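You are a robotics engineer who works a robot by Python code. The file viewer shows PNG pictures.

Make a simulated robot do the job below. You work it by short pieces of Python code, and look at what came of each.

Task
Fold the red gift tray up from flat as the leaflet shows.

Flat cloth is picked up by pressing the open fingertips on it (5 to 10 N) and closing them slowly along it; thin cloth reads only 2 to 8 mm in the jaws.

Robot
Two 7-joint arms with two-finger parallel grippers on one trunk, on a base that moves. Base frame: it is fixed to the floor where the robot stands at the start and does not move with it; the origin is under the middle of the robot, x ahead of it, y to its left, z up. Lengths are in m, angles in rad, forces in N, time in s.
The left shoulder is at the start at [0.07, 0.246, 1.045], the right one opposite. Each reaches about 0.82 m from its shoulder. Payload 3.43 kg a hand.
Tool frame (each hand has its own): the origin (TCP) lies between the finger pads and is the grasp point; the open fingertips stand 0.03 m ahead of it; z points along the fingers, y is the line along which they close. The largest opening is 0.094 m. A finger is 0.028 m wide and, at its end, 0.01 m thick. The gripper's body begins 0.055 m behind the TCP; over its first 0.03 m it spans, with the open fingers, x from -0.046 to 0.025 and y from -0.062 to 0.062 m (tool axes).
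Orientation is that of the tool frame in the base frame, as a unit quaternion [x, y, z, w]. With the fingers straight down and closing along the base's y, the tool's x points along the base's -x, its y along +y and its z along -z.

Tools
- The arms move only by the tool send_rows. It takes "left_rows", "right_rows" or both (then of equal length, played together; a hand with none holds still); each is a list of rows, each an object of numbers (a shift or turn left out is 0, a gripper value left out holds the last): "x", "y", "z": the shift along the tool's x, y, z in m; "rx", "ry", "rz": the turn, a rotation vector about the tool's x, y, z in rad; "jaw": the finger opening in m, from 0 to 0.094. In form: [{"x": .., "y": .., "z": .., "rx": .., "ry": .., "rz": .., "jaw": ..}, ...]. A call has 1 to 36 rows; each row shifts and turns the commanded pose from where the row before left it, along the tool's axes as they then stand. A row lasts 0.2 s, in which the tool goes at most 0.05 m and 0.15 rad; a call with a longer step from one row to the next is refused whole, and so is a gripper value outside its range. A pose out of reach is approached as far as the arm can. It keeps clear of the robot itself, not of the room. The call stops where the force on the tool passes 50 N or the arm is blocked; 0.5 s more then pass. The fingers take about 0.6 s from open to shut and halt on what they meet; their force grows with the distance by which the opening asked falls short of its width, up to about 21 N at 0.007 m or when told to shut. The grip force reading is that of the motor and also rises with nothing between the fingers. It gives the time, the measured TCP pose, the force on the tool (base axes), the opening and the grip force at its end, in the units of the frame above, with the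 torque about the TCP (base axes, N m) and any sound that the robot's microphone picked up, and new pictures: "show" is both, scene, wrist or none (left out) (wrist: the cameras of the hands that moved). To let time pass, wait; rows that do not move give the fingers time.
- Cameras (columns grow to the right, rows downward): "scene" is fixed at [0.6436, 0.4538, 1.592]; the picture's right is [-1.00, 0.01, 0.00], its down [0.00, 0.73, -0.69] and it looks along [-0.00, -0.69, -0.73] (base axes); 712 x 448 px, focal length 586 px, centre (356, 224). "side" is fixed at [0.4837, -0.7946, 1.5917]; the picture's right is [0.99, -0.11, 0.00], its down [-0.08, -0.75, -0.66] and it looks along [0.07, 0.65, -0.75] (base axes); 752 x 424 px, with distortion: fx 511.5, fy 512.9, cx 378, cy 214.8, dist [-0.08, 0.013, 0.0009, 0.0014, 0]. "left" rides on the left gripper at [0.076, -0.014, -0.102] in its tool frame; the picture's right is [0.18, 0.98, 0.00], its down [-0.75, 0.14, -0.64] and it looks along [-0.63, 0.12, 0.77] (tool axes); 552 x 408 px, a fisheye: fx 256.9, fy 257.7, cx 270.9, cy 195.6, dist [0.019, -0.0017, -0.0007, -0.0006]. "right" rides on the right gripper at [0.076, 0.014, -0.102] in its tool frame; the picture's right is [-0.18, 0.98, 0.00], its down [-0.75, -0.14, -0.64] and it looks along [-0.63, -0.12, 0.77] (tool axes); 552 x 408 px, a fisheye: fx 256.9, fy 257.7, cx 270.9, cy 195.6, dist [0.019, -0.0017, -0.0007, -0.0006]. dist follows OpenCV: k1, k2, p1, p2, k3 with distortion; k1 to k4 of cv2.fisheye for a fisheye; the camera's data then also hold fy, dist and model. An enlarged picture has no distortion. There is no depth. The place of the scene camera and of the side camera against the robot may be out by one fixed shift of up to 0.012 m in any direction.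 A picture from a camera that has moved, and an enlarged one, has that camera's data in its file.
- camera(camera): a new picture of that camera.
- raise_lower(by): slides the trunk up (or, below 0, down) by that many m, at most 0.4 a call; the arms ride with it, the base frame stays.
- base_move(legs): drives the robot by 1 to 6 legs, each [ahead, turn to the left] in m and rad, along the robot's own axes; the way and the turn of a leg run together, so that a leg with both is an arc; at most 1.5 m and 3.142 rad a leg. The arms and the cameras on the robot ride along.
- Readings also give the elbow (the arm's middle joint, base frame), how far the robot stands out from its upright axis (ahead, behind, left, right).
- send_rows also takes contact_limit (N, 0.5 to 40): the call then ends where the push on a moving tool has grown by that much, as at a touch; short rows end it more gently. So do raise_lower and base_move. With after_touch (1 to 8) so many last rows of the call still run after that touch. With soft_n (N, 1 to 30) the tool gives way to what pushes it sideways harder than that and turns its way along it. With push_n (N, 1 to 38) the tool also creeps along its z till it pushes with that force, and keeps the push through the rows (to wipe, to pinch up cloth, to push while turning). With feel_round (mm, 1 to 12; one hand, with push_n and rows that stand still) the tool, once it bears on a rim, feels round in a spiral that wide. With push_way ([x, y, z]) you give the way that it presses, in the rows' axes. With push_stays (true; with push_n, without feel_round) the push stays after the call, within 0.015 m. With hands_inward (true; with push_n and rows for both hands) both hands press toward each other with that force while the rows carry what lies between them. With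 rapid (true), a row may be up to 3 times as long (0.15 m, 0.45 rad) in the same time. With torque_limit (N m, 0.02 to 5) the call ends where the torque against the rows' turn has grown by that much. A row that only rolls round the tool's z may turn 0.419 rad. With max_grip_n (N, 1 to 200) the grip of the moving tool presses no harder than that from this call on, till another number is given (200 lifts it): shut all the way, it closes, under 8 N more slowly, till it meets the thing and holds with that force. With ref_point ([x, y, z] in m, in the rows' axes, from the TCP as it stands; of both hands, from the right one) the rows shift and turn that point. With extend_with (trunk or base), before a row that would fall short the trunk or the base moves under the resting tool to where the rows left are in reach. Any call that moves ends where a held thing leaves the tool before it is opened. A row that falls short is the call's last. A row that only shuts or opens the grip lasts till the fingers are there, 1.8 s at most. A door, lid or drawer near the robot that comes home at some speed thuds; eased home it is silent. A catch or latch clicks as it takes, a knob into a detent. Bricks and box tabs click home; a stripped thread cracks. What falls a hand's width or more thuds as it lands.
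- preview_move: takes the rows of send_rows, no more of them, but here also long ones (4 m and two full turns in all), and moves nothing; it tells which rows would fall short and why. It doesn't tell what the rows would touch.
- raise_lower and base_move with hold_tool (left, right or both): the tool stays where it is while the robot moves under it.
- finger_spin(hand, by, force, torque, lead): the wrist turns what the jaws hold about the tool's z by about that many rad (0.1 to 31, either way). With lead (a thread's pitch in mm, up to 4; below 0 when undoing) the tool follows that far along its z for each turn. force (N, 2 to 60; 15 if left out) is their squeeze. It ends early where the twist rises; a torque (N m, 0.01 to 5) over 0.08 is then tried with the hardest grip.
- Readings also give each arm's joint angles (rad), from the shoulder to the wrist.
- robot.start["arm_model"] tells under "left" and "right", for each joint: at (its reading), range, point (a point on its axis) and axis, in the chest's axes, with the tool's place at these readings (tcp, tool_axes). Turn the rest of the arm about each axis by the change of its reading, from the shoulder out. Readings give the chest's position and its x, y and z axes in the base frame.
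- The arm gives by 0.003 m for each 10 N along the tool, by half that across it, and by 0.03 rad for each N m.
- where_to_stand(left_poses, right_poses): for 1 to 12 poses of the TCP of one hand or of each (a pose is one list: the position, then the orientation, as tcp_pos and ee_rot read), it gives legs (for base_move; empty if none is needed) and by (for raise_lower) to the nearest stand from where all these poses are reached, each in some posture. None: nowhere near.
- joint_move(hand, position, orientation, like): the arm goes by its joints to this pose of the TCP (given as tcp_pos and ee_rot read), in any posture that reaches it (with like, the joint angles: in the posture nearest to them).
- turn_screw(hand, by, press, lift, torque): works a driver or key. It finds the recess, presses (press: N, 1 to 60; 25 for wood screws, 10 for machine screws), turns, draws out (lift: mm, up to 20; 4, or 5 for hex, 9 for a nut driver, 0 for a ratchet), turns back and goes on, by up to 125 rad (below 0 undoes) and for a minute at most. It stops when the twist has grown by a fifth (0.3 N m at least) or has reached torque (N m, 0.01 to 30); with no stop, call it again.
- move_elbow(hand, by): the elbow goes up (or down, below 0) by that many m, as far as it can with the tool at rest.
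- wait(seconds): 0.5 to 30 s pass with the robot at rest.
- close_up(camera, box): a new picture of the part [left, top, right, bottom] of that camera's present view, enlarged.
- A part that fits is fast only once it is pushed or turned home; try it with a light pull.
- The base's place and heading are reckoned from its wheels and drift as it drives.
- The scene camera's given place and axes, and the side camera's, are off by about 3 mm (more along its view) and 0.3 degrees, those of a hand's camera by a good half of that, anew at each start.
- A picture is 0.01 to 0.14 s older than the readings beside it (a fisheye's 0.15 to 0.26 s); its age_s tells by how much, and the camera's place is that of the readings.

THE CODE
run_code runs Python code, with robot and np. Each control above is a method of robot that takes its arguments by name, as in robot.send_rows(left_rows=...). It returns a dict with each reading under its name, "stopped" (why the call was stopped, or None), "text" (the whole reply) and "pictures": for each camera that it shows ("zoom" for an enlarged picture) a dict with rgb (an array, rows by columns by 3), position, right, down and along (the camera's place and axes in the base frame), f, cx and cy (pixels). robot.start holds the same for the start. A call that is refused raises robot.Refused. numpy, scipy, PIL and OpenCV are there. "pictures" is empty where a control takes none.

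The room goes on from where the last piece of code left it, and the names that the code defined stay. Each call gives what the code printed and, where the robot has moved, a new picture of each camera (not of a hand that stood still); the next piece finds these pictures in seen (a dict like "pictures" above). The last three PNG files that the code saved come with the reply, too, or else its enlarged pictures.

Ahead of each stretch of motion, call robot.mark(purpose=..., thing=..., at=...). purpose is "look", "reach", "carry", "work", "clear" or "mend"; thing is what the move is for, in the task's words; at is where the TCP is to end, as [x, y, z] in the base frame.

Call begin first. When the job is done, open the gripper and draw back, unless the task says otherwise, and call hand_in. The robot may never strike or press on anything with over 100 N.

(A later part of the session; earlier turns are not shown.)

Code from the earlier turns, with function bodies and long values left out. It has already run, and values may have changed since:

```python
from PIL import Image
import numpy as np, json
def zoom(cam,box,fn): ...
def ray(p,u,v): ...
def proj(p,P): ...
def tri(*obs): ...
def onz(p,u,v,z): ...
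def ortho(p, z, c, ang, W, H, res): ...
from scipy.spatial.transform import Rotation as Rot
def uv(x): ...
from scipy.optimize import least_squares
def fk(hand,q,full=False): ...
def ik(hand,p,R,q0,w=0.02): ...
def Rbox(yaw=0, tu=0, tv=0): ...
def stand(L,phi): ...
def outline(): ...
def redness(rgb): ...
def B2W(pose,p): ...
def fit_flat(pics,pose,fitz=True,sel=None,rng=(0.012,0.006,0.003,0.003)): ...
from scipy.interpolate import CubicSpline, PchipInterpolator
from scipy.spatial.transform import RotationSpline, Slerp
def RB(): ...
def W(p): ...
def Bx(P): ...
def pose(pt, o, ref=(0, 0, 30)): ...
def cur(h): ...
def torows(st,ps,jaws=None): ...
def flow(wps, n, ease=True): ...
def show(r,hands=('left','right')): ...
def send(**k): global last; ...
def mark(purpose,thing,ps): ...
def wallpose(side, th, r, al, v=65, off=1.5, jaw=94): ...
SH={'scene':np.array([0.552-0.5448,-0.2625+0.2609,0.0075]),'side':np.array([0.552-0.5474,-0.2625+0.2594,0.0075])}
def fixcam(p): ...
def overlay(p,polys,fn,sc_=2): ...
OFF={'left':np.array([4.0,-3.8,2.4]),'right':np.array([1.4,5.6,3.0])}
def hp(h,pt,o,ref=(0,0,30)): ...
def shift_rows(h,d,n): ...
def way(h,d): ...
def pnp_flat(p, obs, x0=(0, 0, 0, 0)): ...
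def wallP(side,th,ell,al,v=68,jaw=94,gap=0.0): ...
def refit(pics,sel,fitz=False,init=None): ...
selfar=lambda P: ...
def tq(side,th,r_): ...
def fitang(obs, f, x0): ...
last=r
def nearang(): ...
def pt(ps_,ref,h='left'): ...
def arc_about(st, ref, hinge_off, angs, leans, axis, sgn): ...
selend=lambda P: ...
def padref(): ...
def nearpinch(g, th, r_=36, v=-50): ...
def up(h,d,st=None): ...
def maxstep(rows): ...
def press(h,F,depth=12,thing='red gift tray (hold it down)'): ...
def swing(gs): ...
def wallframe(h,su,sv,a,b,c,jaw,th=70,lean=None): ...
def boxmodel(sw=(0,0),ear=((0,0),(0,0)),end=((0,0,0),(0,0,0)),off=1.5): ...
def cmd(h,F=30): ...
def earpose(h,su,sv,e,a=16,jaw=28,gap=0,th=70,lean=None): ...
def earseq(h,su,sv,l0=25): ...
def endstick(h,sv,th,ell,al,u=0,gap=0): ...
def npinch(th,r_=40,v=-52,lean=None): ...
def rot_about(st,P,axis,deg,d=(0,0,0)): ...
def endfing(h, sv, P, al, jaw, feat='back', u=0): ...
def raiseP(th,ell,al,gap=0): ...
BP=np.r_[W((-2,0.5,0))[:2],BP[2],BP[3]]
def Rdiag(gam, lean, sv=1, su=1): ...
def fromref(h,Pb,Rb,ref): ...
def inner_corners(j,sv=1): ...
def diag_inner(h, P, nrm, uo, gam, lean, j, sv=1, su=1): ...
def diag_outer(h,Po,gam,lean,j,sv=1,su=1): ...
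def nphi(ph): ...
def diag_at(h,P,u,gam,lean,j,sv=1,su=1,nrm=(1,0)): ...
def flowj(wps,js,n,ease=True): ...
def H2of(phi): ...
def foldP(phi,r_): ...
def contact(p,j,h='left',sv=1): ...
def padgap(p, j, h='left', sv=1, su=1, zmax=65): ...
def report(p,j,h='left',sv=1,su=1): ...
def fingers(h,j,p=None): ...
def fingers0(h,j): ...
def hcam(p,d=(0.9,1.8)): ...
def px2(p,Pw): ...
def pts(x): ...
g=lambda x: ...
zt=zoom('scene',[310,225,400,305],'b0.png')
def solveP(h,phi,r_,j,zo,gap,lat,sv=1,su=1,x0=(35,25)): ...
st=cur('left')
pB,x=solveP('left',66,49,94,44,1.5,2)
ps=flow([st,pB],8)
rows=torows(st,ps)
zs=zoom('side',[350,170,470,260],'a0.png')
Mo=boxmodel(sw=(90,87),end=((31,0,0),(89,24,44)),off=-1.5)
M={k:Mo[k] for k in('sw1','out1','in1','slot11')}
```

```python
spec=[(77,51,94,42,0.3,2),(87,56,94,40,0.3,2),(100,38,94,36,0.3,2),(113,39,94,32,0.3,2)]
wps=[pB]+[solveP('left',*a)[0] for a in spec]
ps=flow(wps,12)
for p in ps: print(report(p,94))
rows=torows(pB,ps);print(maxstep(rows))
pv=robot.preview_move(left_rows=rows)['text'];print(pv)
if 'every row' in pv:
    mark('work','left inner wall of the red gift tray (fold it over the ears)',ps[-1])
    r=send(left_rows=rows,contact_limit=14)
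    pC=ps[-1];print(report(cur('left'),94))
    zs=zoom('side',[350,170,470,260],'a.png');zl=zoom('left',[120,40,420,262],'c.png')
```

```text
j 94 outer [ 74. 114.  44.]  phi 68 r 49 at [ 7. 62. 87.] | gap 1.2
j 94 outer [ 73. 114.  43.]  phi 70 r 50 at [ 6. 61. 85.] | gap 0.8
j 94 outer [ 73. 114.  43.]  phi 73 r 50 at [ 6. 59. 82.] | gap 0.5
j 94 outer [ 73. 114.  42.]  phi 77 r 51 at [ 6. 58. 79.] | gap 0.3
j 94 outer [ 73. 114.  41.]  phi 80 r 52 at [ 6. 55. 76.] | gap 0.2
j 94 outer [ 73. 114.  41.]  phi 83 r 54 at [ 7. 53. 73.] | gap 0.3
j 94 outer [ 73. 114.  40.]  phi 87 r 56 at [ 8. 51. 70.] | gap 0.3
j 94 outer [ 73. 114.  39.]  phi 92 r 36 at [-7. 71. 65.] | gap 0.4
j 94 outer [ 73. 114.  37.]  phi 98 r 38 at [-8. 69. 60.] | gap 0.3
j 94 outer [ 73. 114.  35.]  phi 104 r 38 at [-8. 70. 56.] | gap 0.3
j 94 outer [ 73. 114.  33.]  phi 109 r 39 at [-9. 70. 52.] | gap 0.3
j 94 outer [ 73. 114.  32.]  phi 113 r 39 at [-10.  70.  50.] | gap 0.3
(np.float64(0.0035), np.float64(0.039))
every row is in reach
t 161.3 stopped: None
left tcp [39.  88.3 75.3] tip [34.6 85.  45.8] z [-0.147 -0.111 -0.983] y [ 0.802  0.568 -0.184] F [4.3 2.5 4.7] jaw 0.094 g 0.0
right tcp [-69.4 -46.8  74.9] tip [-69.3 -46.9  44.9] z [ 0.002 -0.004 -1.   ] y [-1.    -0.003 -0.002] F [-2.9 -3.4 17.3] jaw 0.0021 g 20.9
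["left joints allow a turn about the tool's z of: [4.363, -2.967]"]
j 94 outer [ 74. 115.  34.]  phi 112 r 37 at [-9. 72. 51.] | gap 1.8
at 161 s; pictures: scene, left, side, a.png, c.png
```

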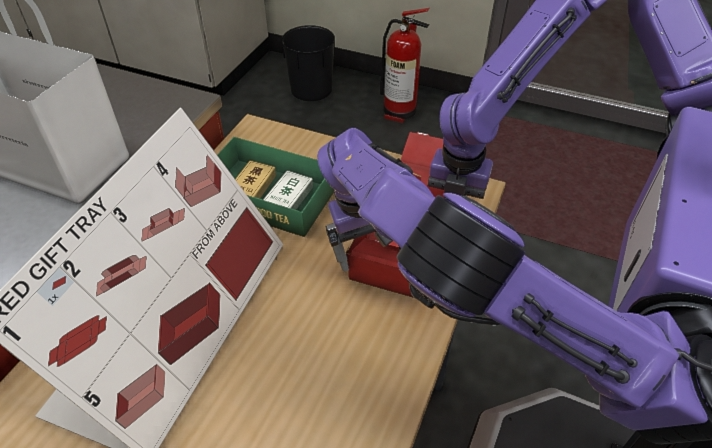

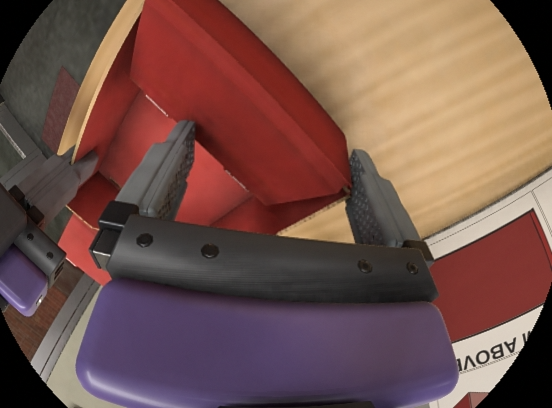

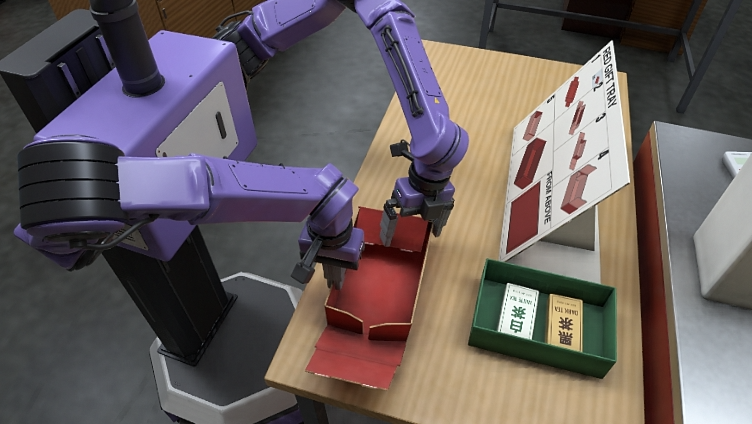

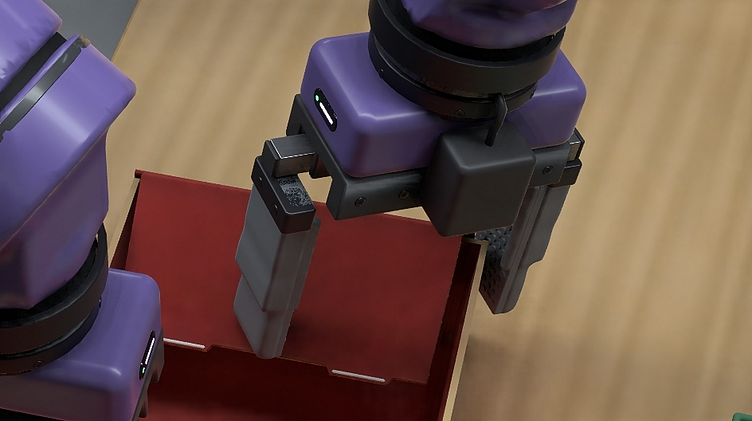

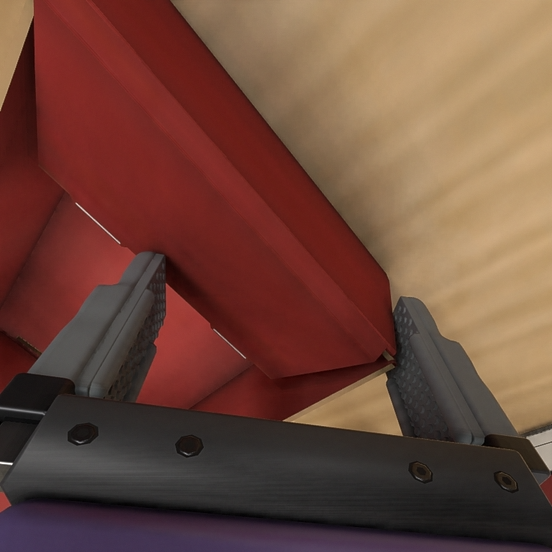

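```python
robot_left_axes=(np.array(seen['left']['right']),np.array(seen['left']['down']))
za=zoom('left',[280,120,380,220],'a0.png');zb=zoom('left',[100,0,260,160],'b0.png');zc=zoom('left',[170,120,310,240],'c0.png')
for n in 'abc': I=Image.open(n+'0.png');I.resize((I.width*2,I.height*2),Image.BICUBIC).save(n+'.png')
```

```text
at 161 s; pictures: a.png, b.png, c.png
```

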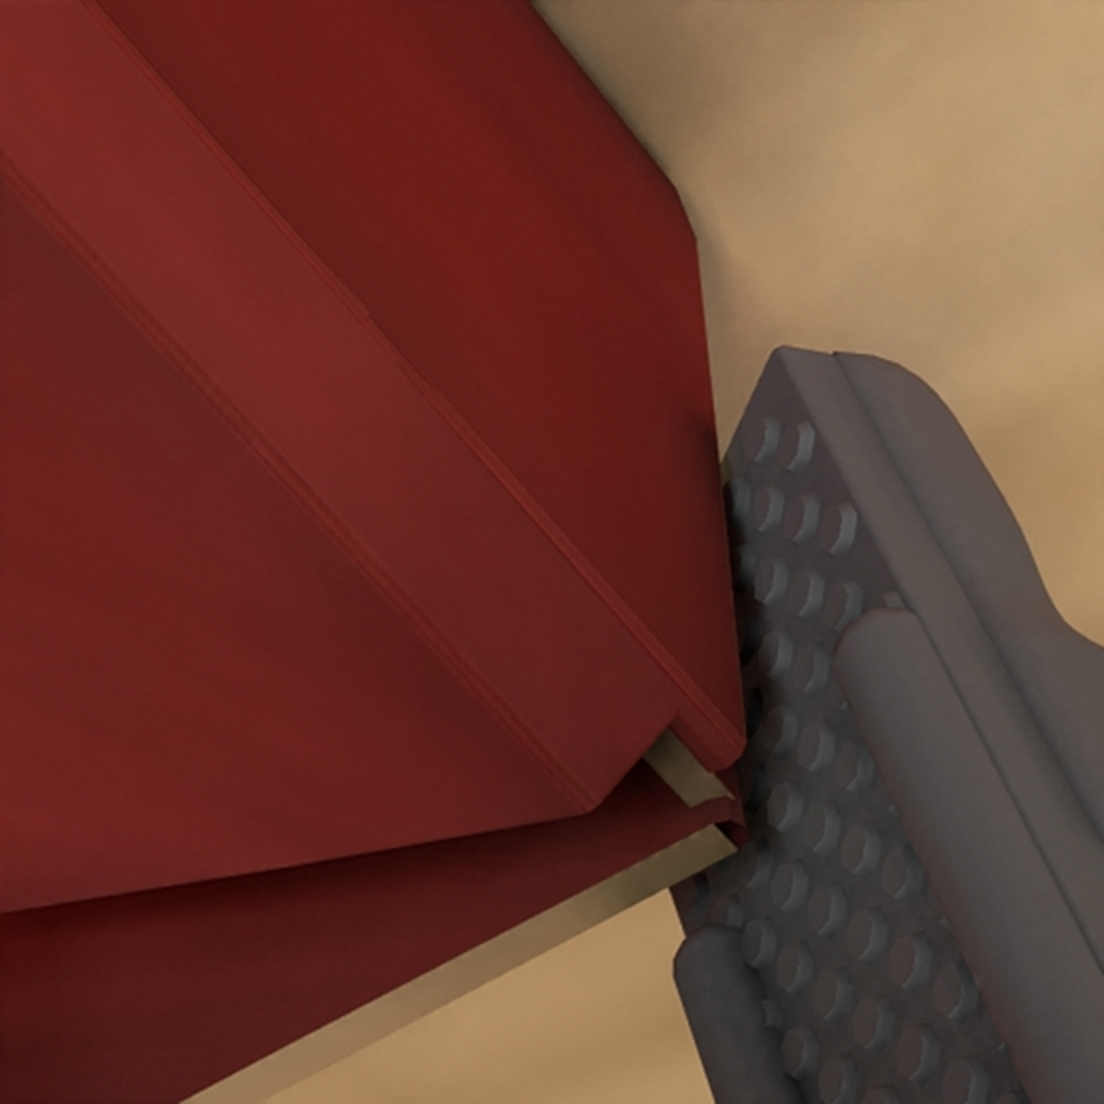

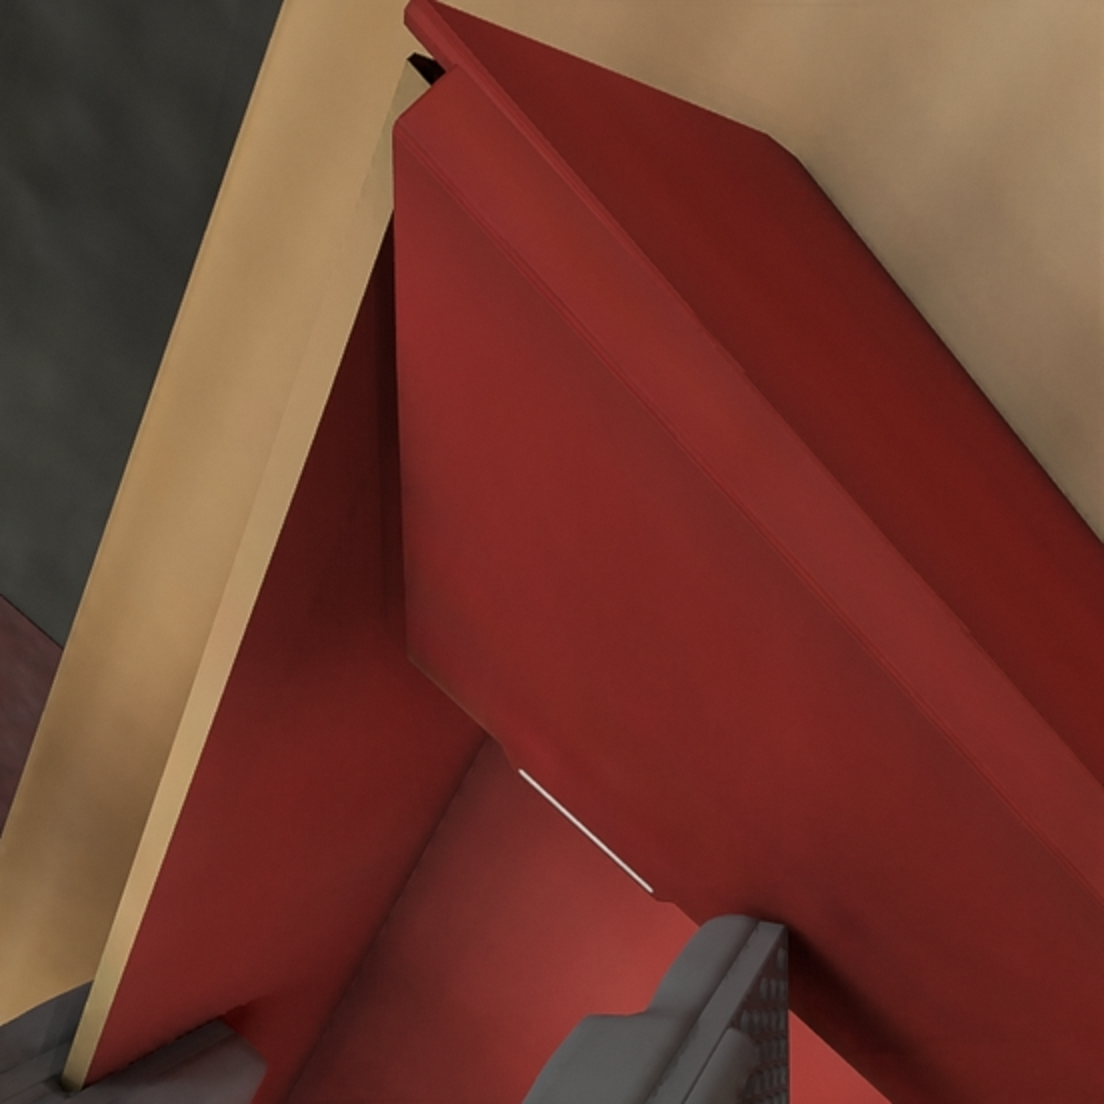

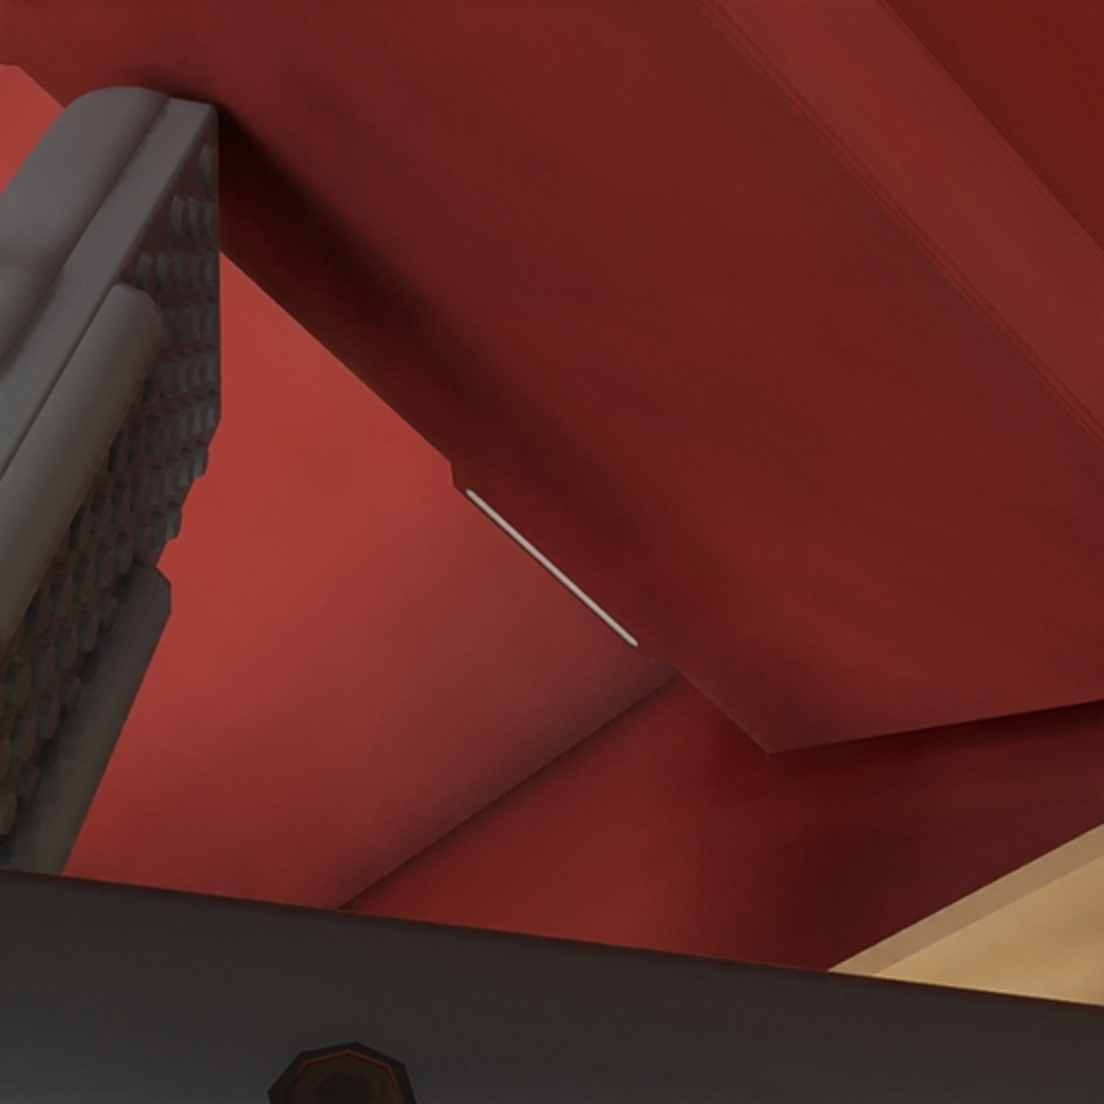

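```python
def pts(x):
    th,ps1,ps2,fw=x[4:8]
    Mo=boxmodel(sw=(90,fw),end=((31,0,0),(th,ps1,ps2)),off=-1.5)
    Q=Rot.from_rotvec([0,0,np.radians(x[3])]).as_matrix();C=np.array([70,115,0.])
    f=lambda P:W(Q@(np.array(P,float)-C)+C+x[:3])
    return [(za,f(Mo['out1'][1]),(692,222)),(za,f(Mo['out1'][2]),(745,745)),(za,f(Mo['sw1'][2]),(742,848)),
            (zb,f(Mo['out1'][3]),(425,0)),(zb,f(Mo['out1'][0]),(780,140)),(zb,f(Mo['in1'][3]),(408,657)),(zc,f(Mo['in1'][2]),(770,752)),
            (zb,f(Mo['in1'][0]),(393,138)),(za,f(Mo['in1'][1]),(578,815)),(zb,f(Mo['rim1'][3]),(396,122)),(za,f(Mo['rim1'][2]),(597,808)),(za,f(Mo['rim1'][1]),(672,722)),(zb,f(Mo['rim1'][0]),(452,68))]
g=lambda x:np.concatenate([px2(hcam(p),P)-px for p,P,px in pts(x)])
s=least_squares(g,[-1.7,-3,3,0,86,55,60,86]);print(s.x.round(1));print(s.fun.round(0).reshape(-1,2).T)
J=s.jac;print(np.sqrt(np.diag(np.linalg.inv(J.T@J))*np.mean(s.fun**2)*1.5).round(1))
Mo=boxmodel(sw=(90,s.x[7]),end=((31,0,0),tuple(s.x[4:7])),off=-1.5);print(Mo['in1'].round(1))
c=cur('left');P=Bx(c[0]+c[1]@np.array([13.5,-47,30])/1000)-s.x[:3];print(P.round(1),np.linalg.norm((P-Mo['in1'][0])[1:]))
d=(Mo['in1'][3]-Mo['in1'][0])[1:];d/=np.linalg.norm(d);print('normal dist',(P-Mo['in1'][0])[1:]@np.array([d[1],-d[0]]))
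print('outer',(Bx(c[0]+c[1]@np.array([0,47,30])/1000)-s.x[:3]).round(1))
```

```text
[-1.1 -0.7 -0.  -0.2 89.9 51.5 65.3 85.4]
[[-17.  -3.   8.  -4.   5.   2.  -5.  -4.  -8.   2.  -0.  14.   6.]
 [-10.   6.  -8.  -2.  12.   3.  -2.   4.  13.  -1.   3.  -8.  -8.]]
[0.2 0.4 0.3 0.2 0.4 4.5 4.5 0.6]
[[-66.8 107.8  70.3]
 [ 66.8 107.8  70.3]
 [ 64.   50.3  41.3]
 [-64.   50.3  41.3]]
[-9.8 70.  54.4] 40.961141435001565
normal dist 2.820016487793842
outer [ 73.4 112.4  37.2]
at 161 s; pictures: none, as the robot has not moved
```

```python
def H2of(phi):
    g=np.radians(min(phi*0.47,85));return np.array([-6.8*np.sin(g),64.7+6.8*np.cos(g)])
def solveC(h,phi,r_,gam,lean,gap,lat,sv=1,su=1):
    def mk(x):
        g=np.radians(gam);P=np.array([71.6,115.1])+x[2]*np.array([np.cos(g),np.sin(g)])+lat*np.array([np.sin(g),-np.cos(g)])
        return diag_outer(h,(su*P[0],sv*P[1],x[1]),gam,lean,x[0],sv,su)
    s=least_squares(lambda x:np.r_[np.array(contact(mk(x),x[0],h,sv)[:2])-[phi,r_],padgap(mk(x),x[0],h,sv,su)-gap],[70,28,1],diff_step=1e-2)
    return mk(s.x),s.x[0]
def solveE(h,phi,r_,gam,lean,gap,uc,sv=1,su=1):
    # inner pad centre at u=uc
    def mk(x): return fromref(h,(uc,sv*x[1],x[2]),Rdiag(gam,lean,sv,su),(0,-sv*x[0]/2,30))
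    s=least_squares(lambda x:np.r_[np.array(contact(mk(x),x[0],h,sv)[:2])-[phi,r_],padgap(mk(x),x[0],h,sv,su)-gap],[45,85,22],diff_step=1e-2)
    return mk(s.x),s.x[0]
print(report(pC,94))
K=[(pC,94),solveC('left',128,43,38,7,0.5,2),solveC('left',141,46,41,3,0.7,1),solveC('left',151,48,45,0,0.8,-2),
   solveE('left',157,50,62,-3,1.2,24),solveE('left',161,51,78,-5,1.2,22),solveE('left',164,52,90,-6,1.2,21)]
for p,j in K: print(report(p,j),pt(p,(0,-j/2,30)).round(0))
def byjaw(K,n):
    js=np.array([k[1] for k in K]);P=np.array([k[0][0] for k in K]);Rs=Rot.from_matrix(np.array([k[0][1] for k in K]))
    s=(js[0]-js)/(js[0]-js[-1]);t=np.arange(1,n+1)/n
    return list(zip(PchipInterpolator(s,P)(t),Slerp(s,Rs)(t).as_matrix())),js[0]+(js[-1]-js[0])*t
ps,jj=byjaw(K,18)
print()
for p,j in zip(ps,jj): print(report(p,j))
rows=torows(pC,ps+[ps[-1]],[None]+list(jj/1000));print(maxstep(rows));print(robot.preview_move(left_rows=rows)['text'])
```

```text
j 94 outer [ 73. 114.  32.]  phi 119 r 42 at [-10.  70.  50.] | gap 0.3
j 94 outer [ 73. 114.  32.]  phi 119 r 42 at [-10.  70.  50.] | gap 0.3 [-2. 60. 50.]
j 84 outer [ 73. 114.  33.]  phi 128 r 43 at [-0. 73. 43.] | gap 0.5 [ 8. 63. 43.]
j 72 outer [ 73. 115.  29.]  phi 141 r 46 at [10. 77. 33.] | gap 0.7 [18. 67. 33.]
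j 62 outer [ 71. 117.  26.]  phi 151 r 48 at [18. 83. 26.] | gap 0.8 [27. 73. 26.]
j 51 outer [ 48. 125.  24.]  phi 157 r 50 at [13. 86. 21.] | gap 1.2 [24. 80. 21.]
j 37 outer [ 30. 123.  22.]  phi 161 r 51 at [ 9. 89. 19.] | gap 1.2 [22. 86. 19.]
j 30 outer [ 21. 121.  20.]  phi 164 r 52 at [34. 91. 17.] | gap 1.2 [21. 91. 17.]

j 90 outer [ 73. 114.  33.]  phi 122 r 42 at [-6. 71. 48.] | gap 0.4
j 87 outer [ 73. 114.  33.]  phi 125 r 43 at [-3. 72. 45.] | gap 0.4
j 83 outer [ 73. 114.  33.]  phi 128 r 43 at [ 0. 73. 43.] | gap 0.5
j 80 outer [ 73. 114.  32.]  phi 132 r 44 at [ 3. 74. 40.] | gap 0.6
j 76 outer [ 73. 114.  30.]  phi 137 r 45 at [ 6. 76. 36.] | gap 0.7
j 73 outer [ 73. 115.  29.]  phi 141 r 46 at [ 9. 77. 33.] | gap 0.7
j 69 outer [ 72. 115.  28.]  phi 144 r 47 at [13. 79. 30.] | gap 0.8
j 66 outer [ 72. 116.  27.]  phi 147 r 47 at [16. 80. 28.] | gap 1.0
j 62 outer [ 71. 117.  26.]  phi 151 r 48 at [18. 82. 26.] | gap 0.8
j 58 outer [ 65. 120.  25.]  phi 152 r 49 at [18. 83. 24.] | gap -0.8
j 55 outer [ 57. 123.  24.]  phi 155 r 49 at [15. 85. 23.] | gap -1.5
j 51 outer [ 49. 125.  24.]  phi 157 r 50 at [13. 86. 21.] | gap 0.9
j 48 outer [ 43. 125.  23.]  phi 158 r 50 at [12. 87. 21.] | gap 1.6
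j 44 outer [ 38. 124.  23.]  phi 159 r 51 at [11. 87. 20.] | gap 1.6
j 41 outer [ 34. 123.  23.]  phi 160 r 51 at [10. 88. 19.] | gap 1.4
j 37 outer [ 29. 123.  22.]  phi 161 r 51 at [ 9. 89. 19.] | gap 1.2
j 34 outer [ 25. 122.  21.]  phi 162 r 51 at [ 9. 90. 18.] | gap 1.5
j 30 outer [ 21. 121.  20.]  phi 164 r 52 at [34. 91. 17.] | gap 1.2
(np.float64(0.006), np.float64(0.102))
every row is in reach
at 161 s; pictures: scene, side
```

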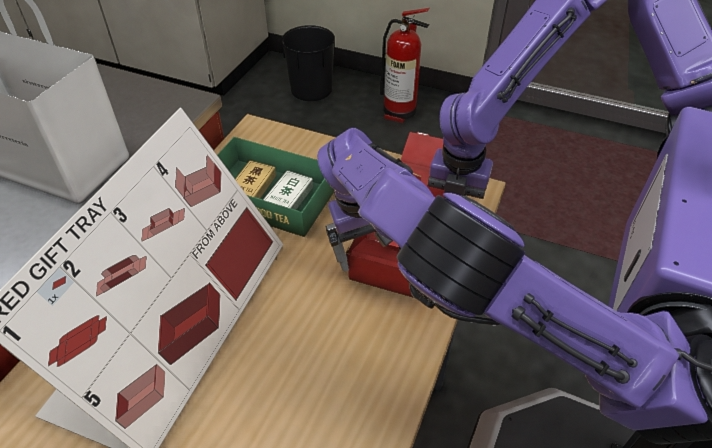

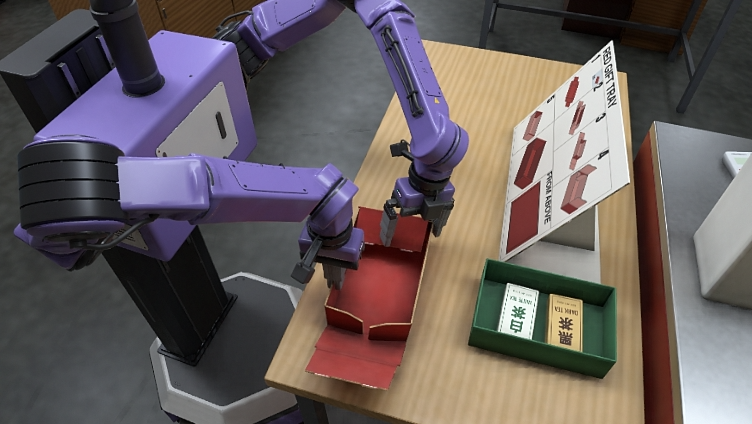

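```python
def fixgap(p,j,g,h='left',sv=1,su=1):
    for _ in range(3):
        e=g-padgap(p,j,h,sv,su)
        if e<=0.05: break
        p=(p[0]+sv*p[1][:,1]*e/1000,p[1])
    return p
ps2=[fixgap(p,j,g) for p,j,g in zip(ps,jj,[0]*8+[1,1.5,1.8,1.8,1.6,1.5,1.4,1.2,1.2,1.2])]
for p,j in list(zip(ps2,jj))[7:13]: print(report(p,j))
rows=torows(pC,ps2+[ps2[-1]],[None]+list(jj/1000));print(maxstep(rows))
mark('work','left inner wall of the red gift tray (fold it down over the ears)',ps2[-1])
r=send(left_rows=rows,contact_limit=15)
pD=ps2[-1];print(report(cur('left'),r['left_grip_width']*1000))
zs=zoom('side',[350,170,470,260],'a.png');zl=zoom('left',[120,40,420,262],'c.png')
```

```text
j 66 outer [ 72. 116.  27.]  phi 147 r 47 at [16. 80. 28.] | gap 1.0
j 62 outer [ 71. 117.  26.]  phi 151 r 48 at [18. 83. 26.] | gap 1.0
j 58 outer [ 67. 122.  25.]  phi 154 r 48 at [20. 85. 24.] | gap 1.5
j 55 outer [ 59. 126.  25.]  phi 158 r 48 at [17. 88. 23.] | gap 1.8
j 51 outer [ 49. 125.  24.]  phi 158 r 49 at [13. 87. 21.] | gap 1.8
j 48 outer [ 43. 125.  23.]  phi 158 r 50 at [12. 87. 21.] | gap 1.6
(np.float64(0.0071), np.float64(0.102))
t 164.6 stopped: stopped in row 13 (left hand): the force on the tool changed by as much as was asked; the commanded pose now lies on the row's line, as far along as the tool got
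left tcp [ 44.6 101.   55.8] tip [ 45.2 101.8  25.8] z [ 0.021  0.028 -0.999] y [0.555 0.831 0.035] F [3.9 4.2 1.5] jaw 0.0516 g 4.7
right tcp [-72.4 -46.   75. ] tip [-72.6 -46.   45. ] z [-0.006 -0.001 -1.   ] y [-1.    -0.023  0.006] F [-8.3 -5.9 16.6] jaw 0.0022 g 20.9
["left joints allow a turn about the tool's z of: [4.712, -1.92]", "stopped in row 13 (left hand): the force on the tool changed by as much as was asked; the commanded pose now lies on the row's line, as far along as the tool got"]
j 52 outer [ 61. 126.  23.]  phi 162 r 48 at [22. 91. 21.] | gap 2.3
at 165 s; pictures: scene, left, side, a.png, c.png
```

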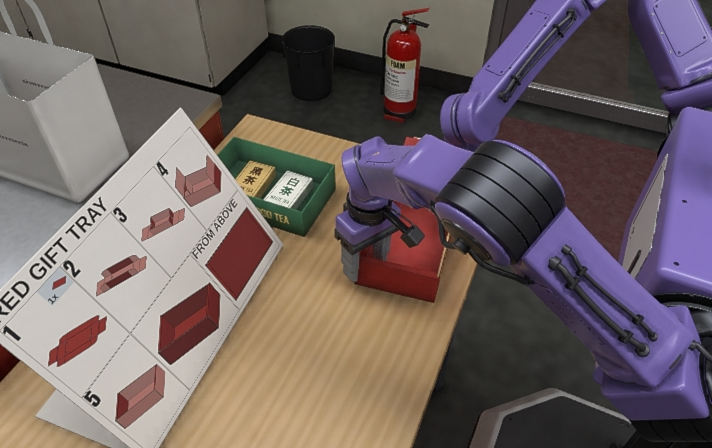

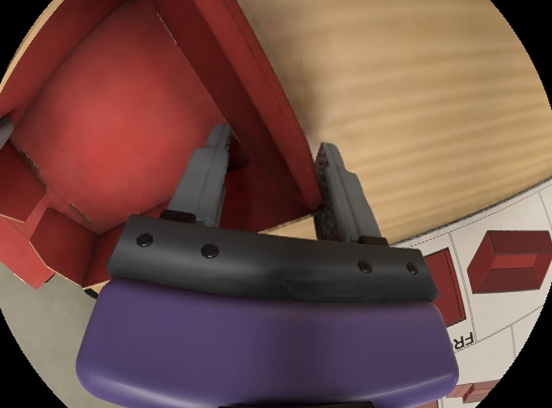

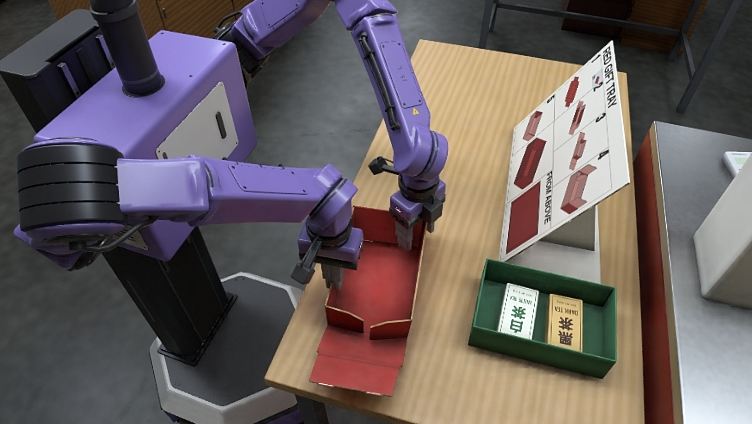

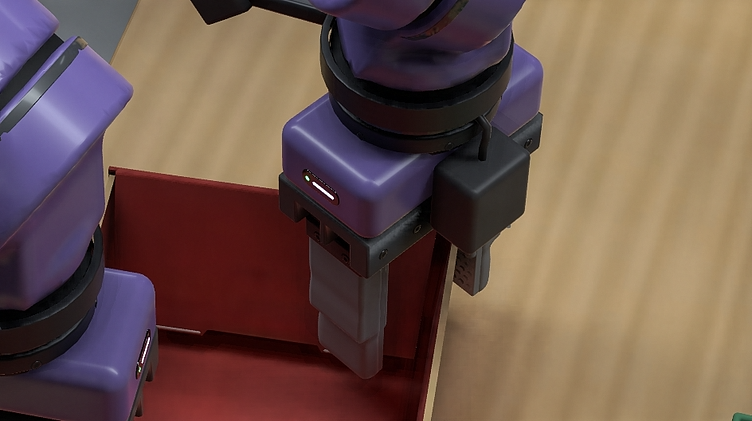

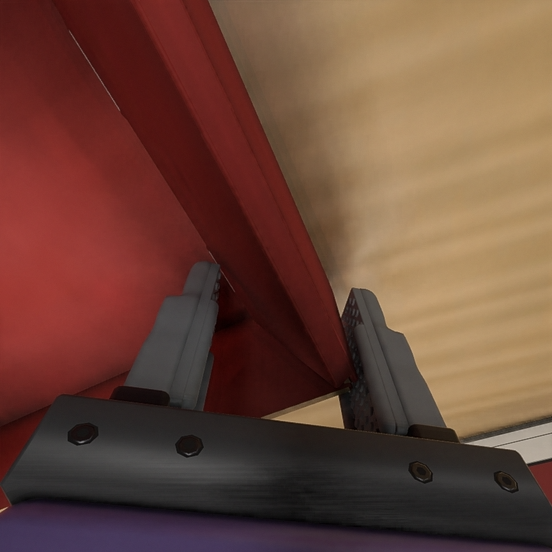

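```python
robot_left_axes=(np.array(seen['left']['right']),np.array(seen['left']['down']))
za=zoom('left',[200,110,360,250],'a0.png');zb=zoom('scene',[335,235,465,315],'b0.png');zc=zoom('side',[300,270,440,405],'c0.png')
Mo=boxmodel(sw=(90,86),ear=((75,90),(75,90)),end=((31,0,0),(90,75,80)),off=-1.5)
I=Image.open('a0.png');I.resize((I.width*2,I.height*2),Image.BICUBIC).save('a.png')
overlay(zb,Mo,'b.png');overlay(zc,Mo,'c.png')
```

```text
at 165 s; pictures: a.png, b.png, c.png
```

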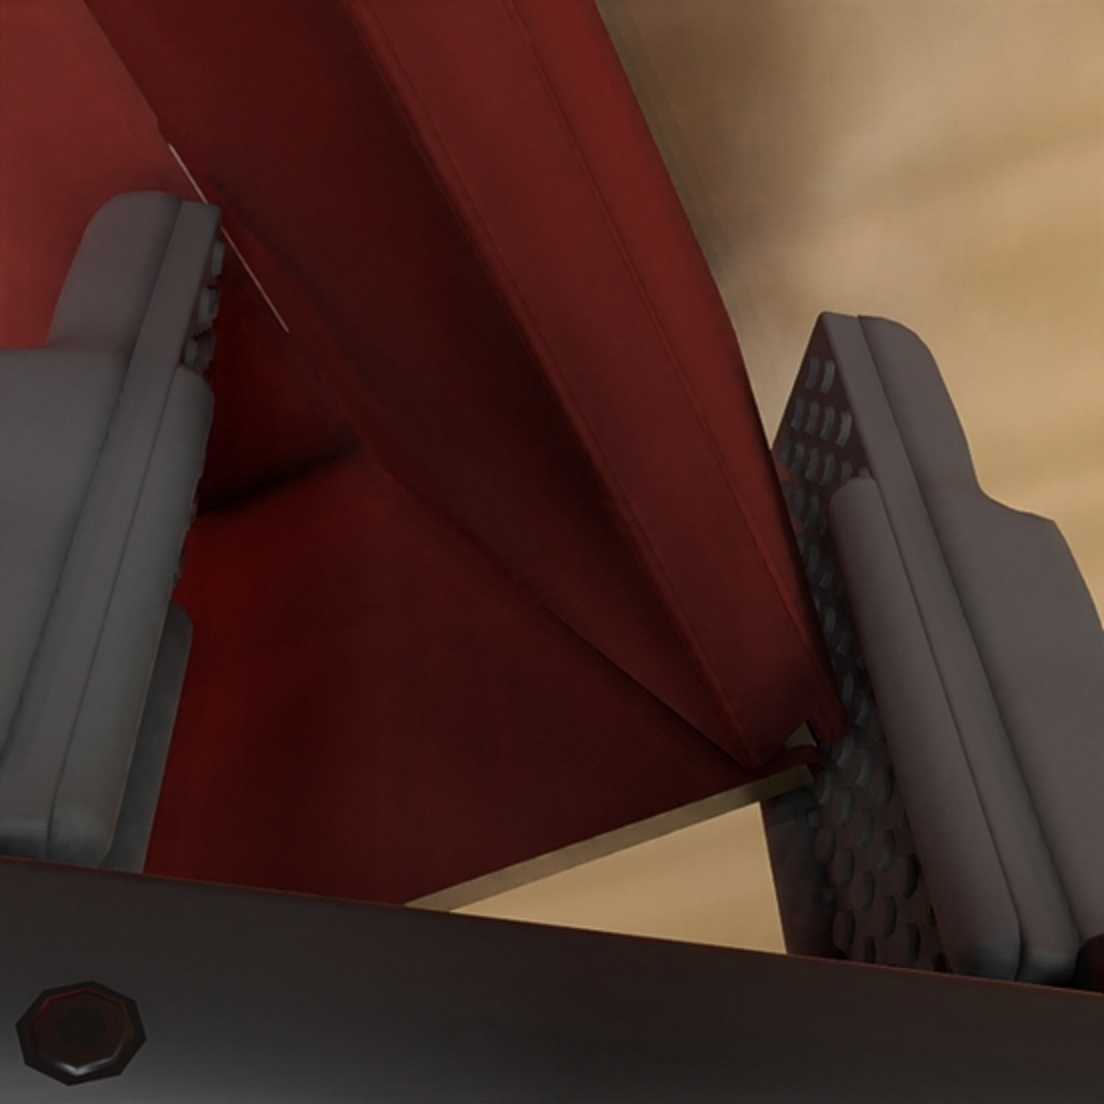

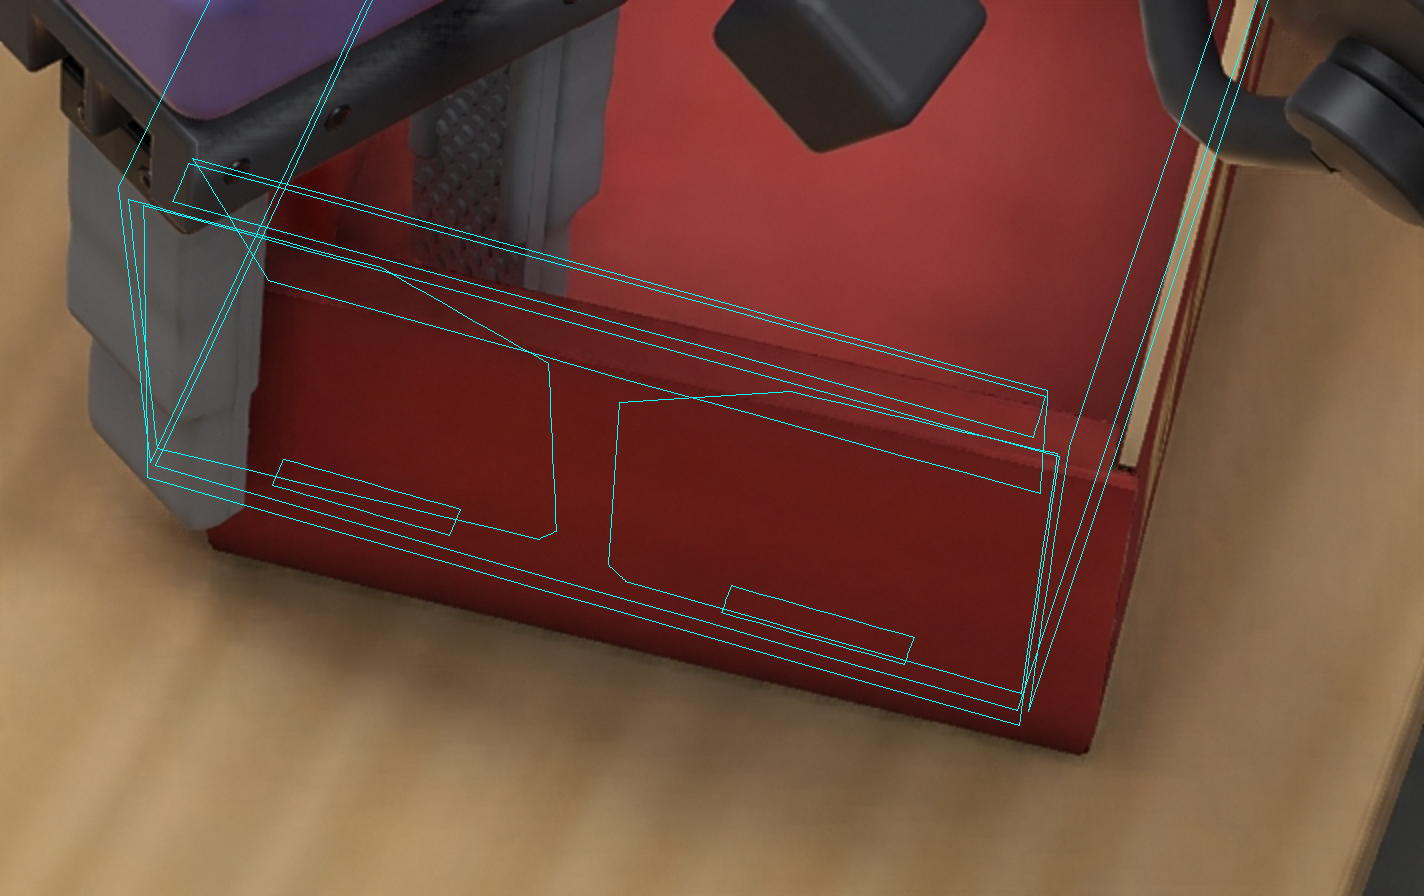

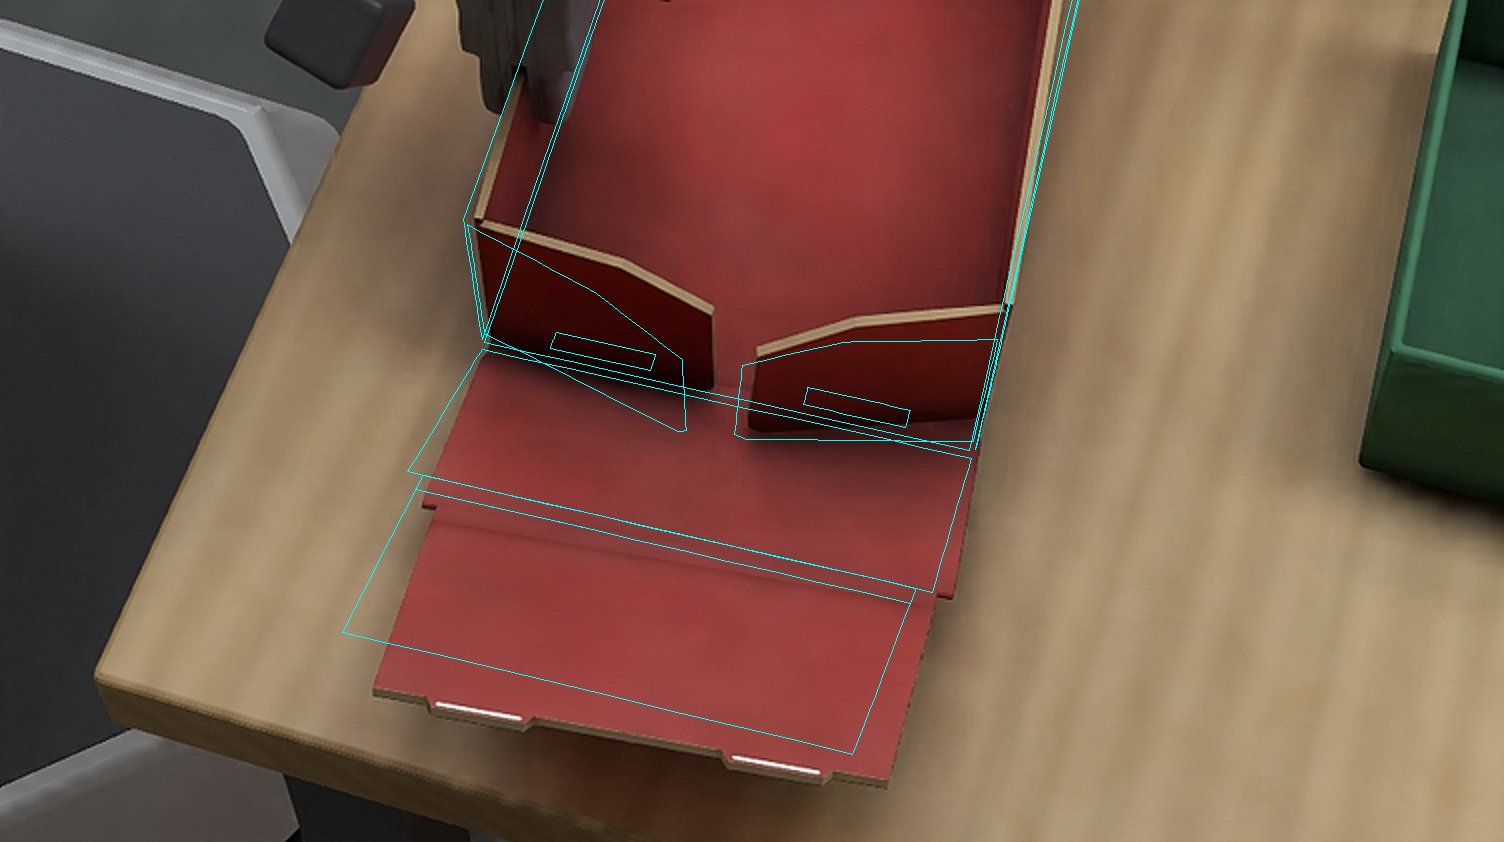

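```python
def pts(x):
    th,nw,fw,t0,ps2_=x[3:8]
    Mo=boxmodel(sw=(nw,fw),end=((t0,0,0),(th,75,ps2_)),off=-1.5);Mm=boxmodel(sw=(nw,fw),end=((t0,0,0),(th,75,ps2_)),off=0);Mi=boxmodel(sw=(nw,fw),end=((t0,0,0),(th,75,ps2_)),off=1.5)
    Q=Rot.from_rotvec([0,0,np.radians(x[2])]).as_matrix()
    f=lambda P:W(Q@np.array(P,float)+[x[0],x[1],0])
    return [(zb,f((71.3,114.7,-2.6)),(213,548)),(zb,f((-71.3,114.7,-2.6)),(1087,753)),(zb,f(Mo['out1'][3]),(1137,490)),(zb,f(Mm['sw0'][2]),(1128,466)),
            (zc,f(Mm['sw0'][1]),(478,218)),(zc,f(Mm['sw1'][1]),(1008,303)),(zc,f(Mi['in0'][3]),(373,688)),(zc,f(Mi['in0'][2]),(889,779)),(zc,f(Mi['out0'][3]),(422,503)),(zc,f(Mi['out0'][2]),(953,594)),
            (zs,f(Mi['in1'][2]),(417*2,360*2))]
g=lambda x:np.concatenate([px2(fixcam(p),P)-px for p,P,px in pts(x)])
s=least_squares(g,[-5,3,3,90,90,86,15,80]);print(s.x.round(1));print(s.fun.round(0).reshape(-1,2).T)
BP_old=BP.copy()
def applyBP(x):
    global BP
    P=W((x[0],x[1],0));BP=np.array([P[0],P[1],BP[2]+np.radians(x[2]),BP[3]])
applyBP(s.x);print(BP);show(last)
print(report(cur('left'),51.6))
Mo=boxmodel(sw=tuple(s.x[4:6]),ear=((86,90),(70,90)),end=((s.x[6],0,0),(s.x[3],75,s.x[7])),off=-1.5)
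Mo.update(fingers('left',51.6))
overlay(zb,Mo,'b.png');overlay(zs,Mo,'c.png')
overlay(hcam(za),{k:v+OFF['left'] for k,v in Mo.items()},'a.png')
```

```text
[-5.4  4.8  3.3 88.7 91.1 86.1 22.4 79.5]
[[-11.   7.  -1.   0.   0.  -0.   1.  -2.   3.   1.  -8.]
 [ -6.  -1.  -0.   0.   1.   2.   4.   5.  -9.  -9.  -2.]]
[ 0.5498 -0.2569 -0.2935  0.797 ]
t 164.6 stopped: stopped in row 13 (left hand): the force on the tool changed by as much as was asked; the commanded pose now lies on the row's line, as far along as the tool got
left tcp [55.5 93.1 55.8] tip [56.2 93.9 25.8] z [ 0.023  0.026 -0.999] y [0.603 0.797 0.035] F [4.1 4.  1.5] jaw 0.0516 g 4.7
right tcp [-69.9 -46.9  75. ] tip [-70.  -46.9  45. ] z [-0.006 -0.001 -1.   ] y [-0.999  0.035  0.006] F [-8.6 -5.4 16.6] jaw 0.0022 g 20.9
["left joints allow a turn about the tool's z of: [4.712, -1.92]", "stopped in row 13 (left hand): the force on the tool changed by as much as was asked; the commanded pose now lies on the row's line, as far along as the tool got"]
j 52 outer [ 74. 117.  23.]  phi 155 r 51 at [32. 84. 21.] | gap 1.6
at 165 s; pictures: b.png, c.png, a.png
```

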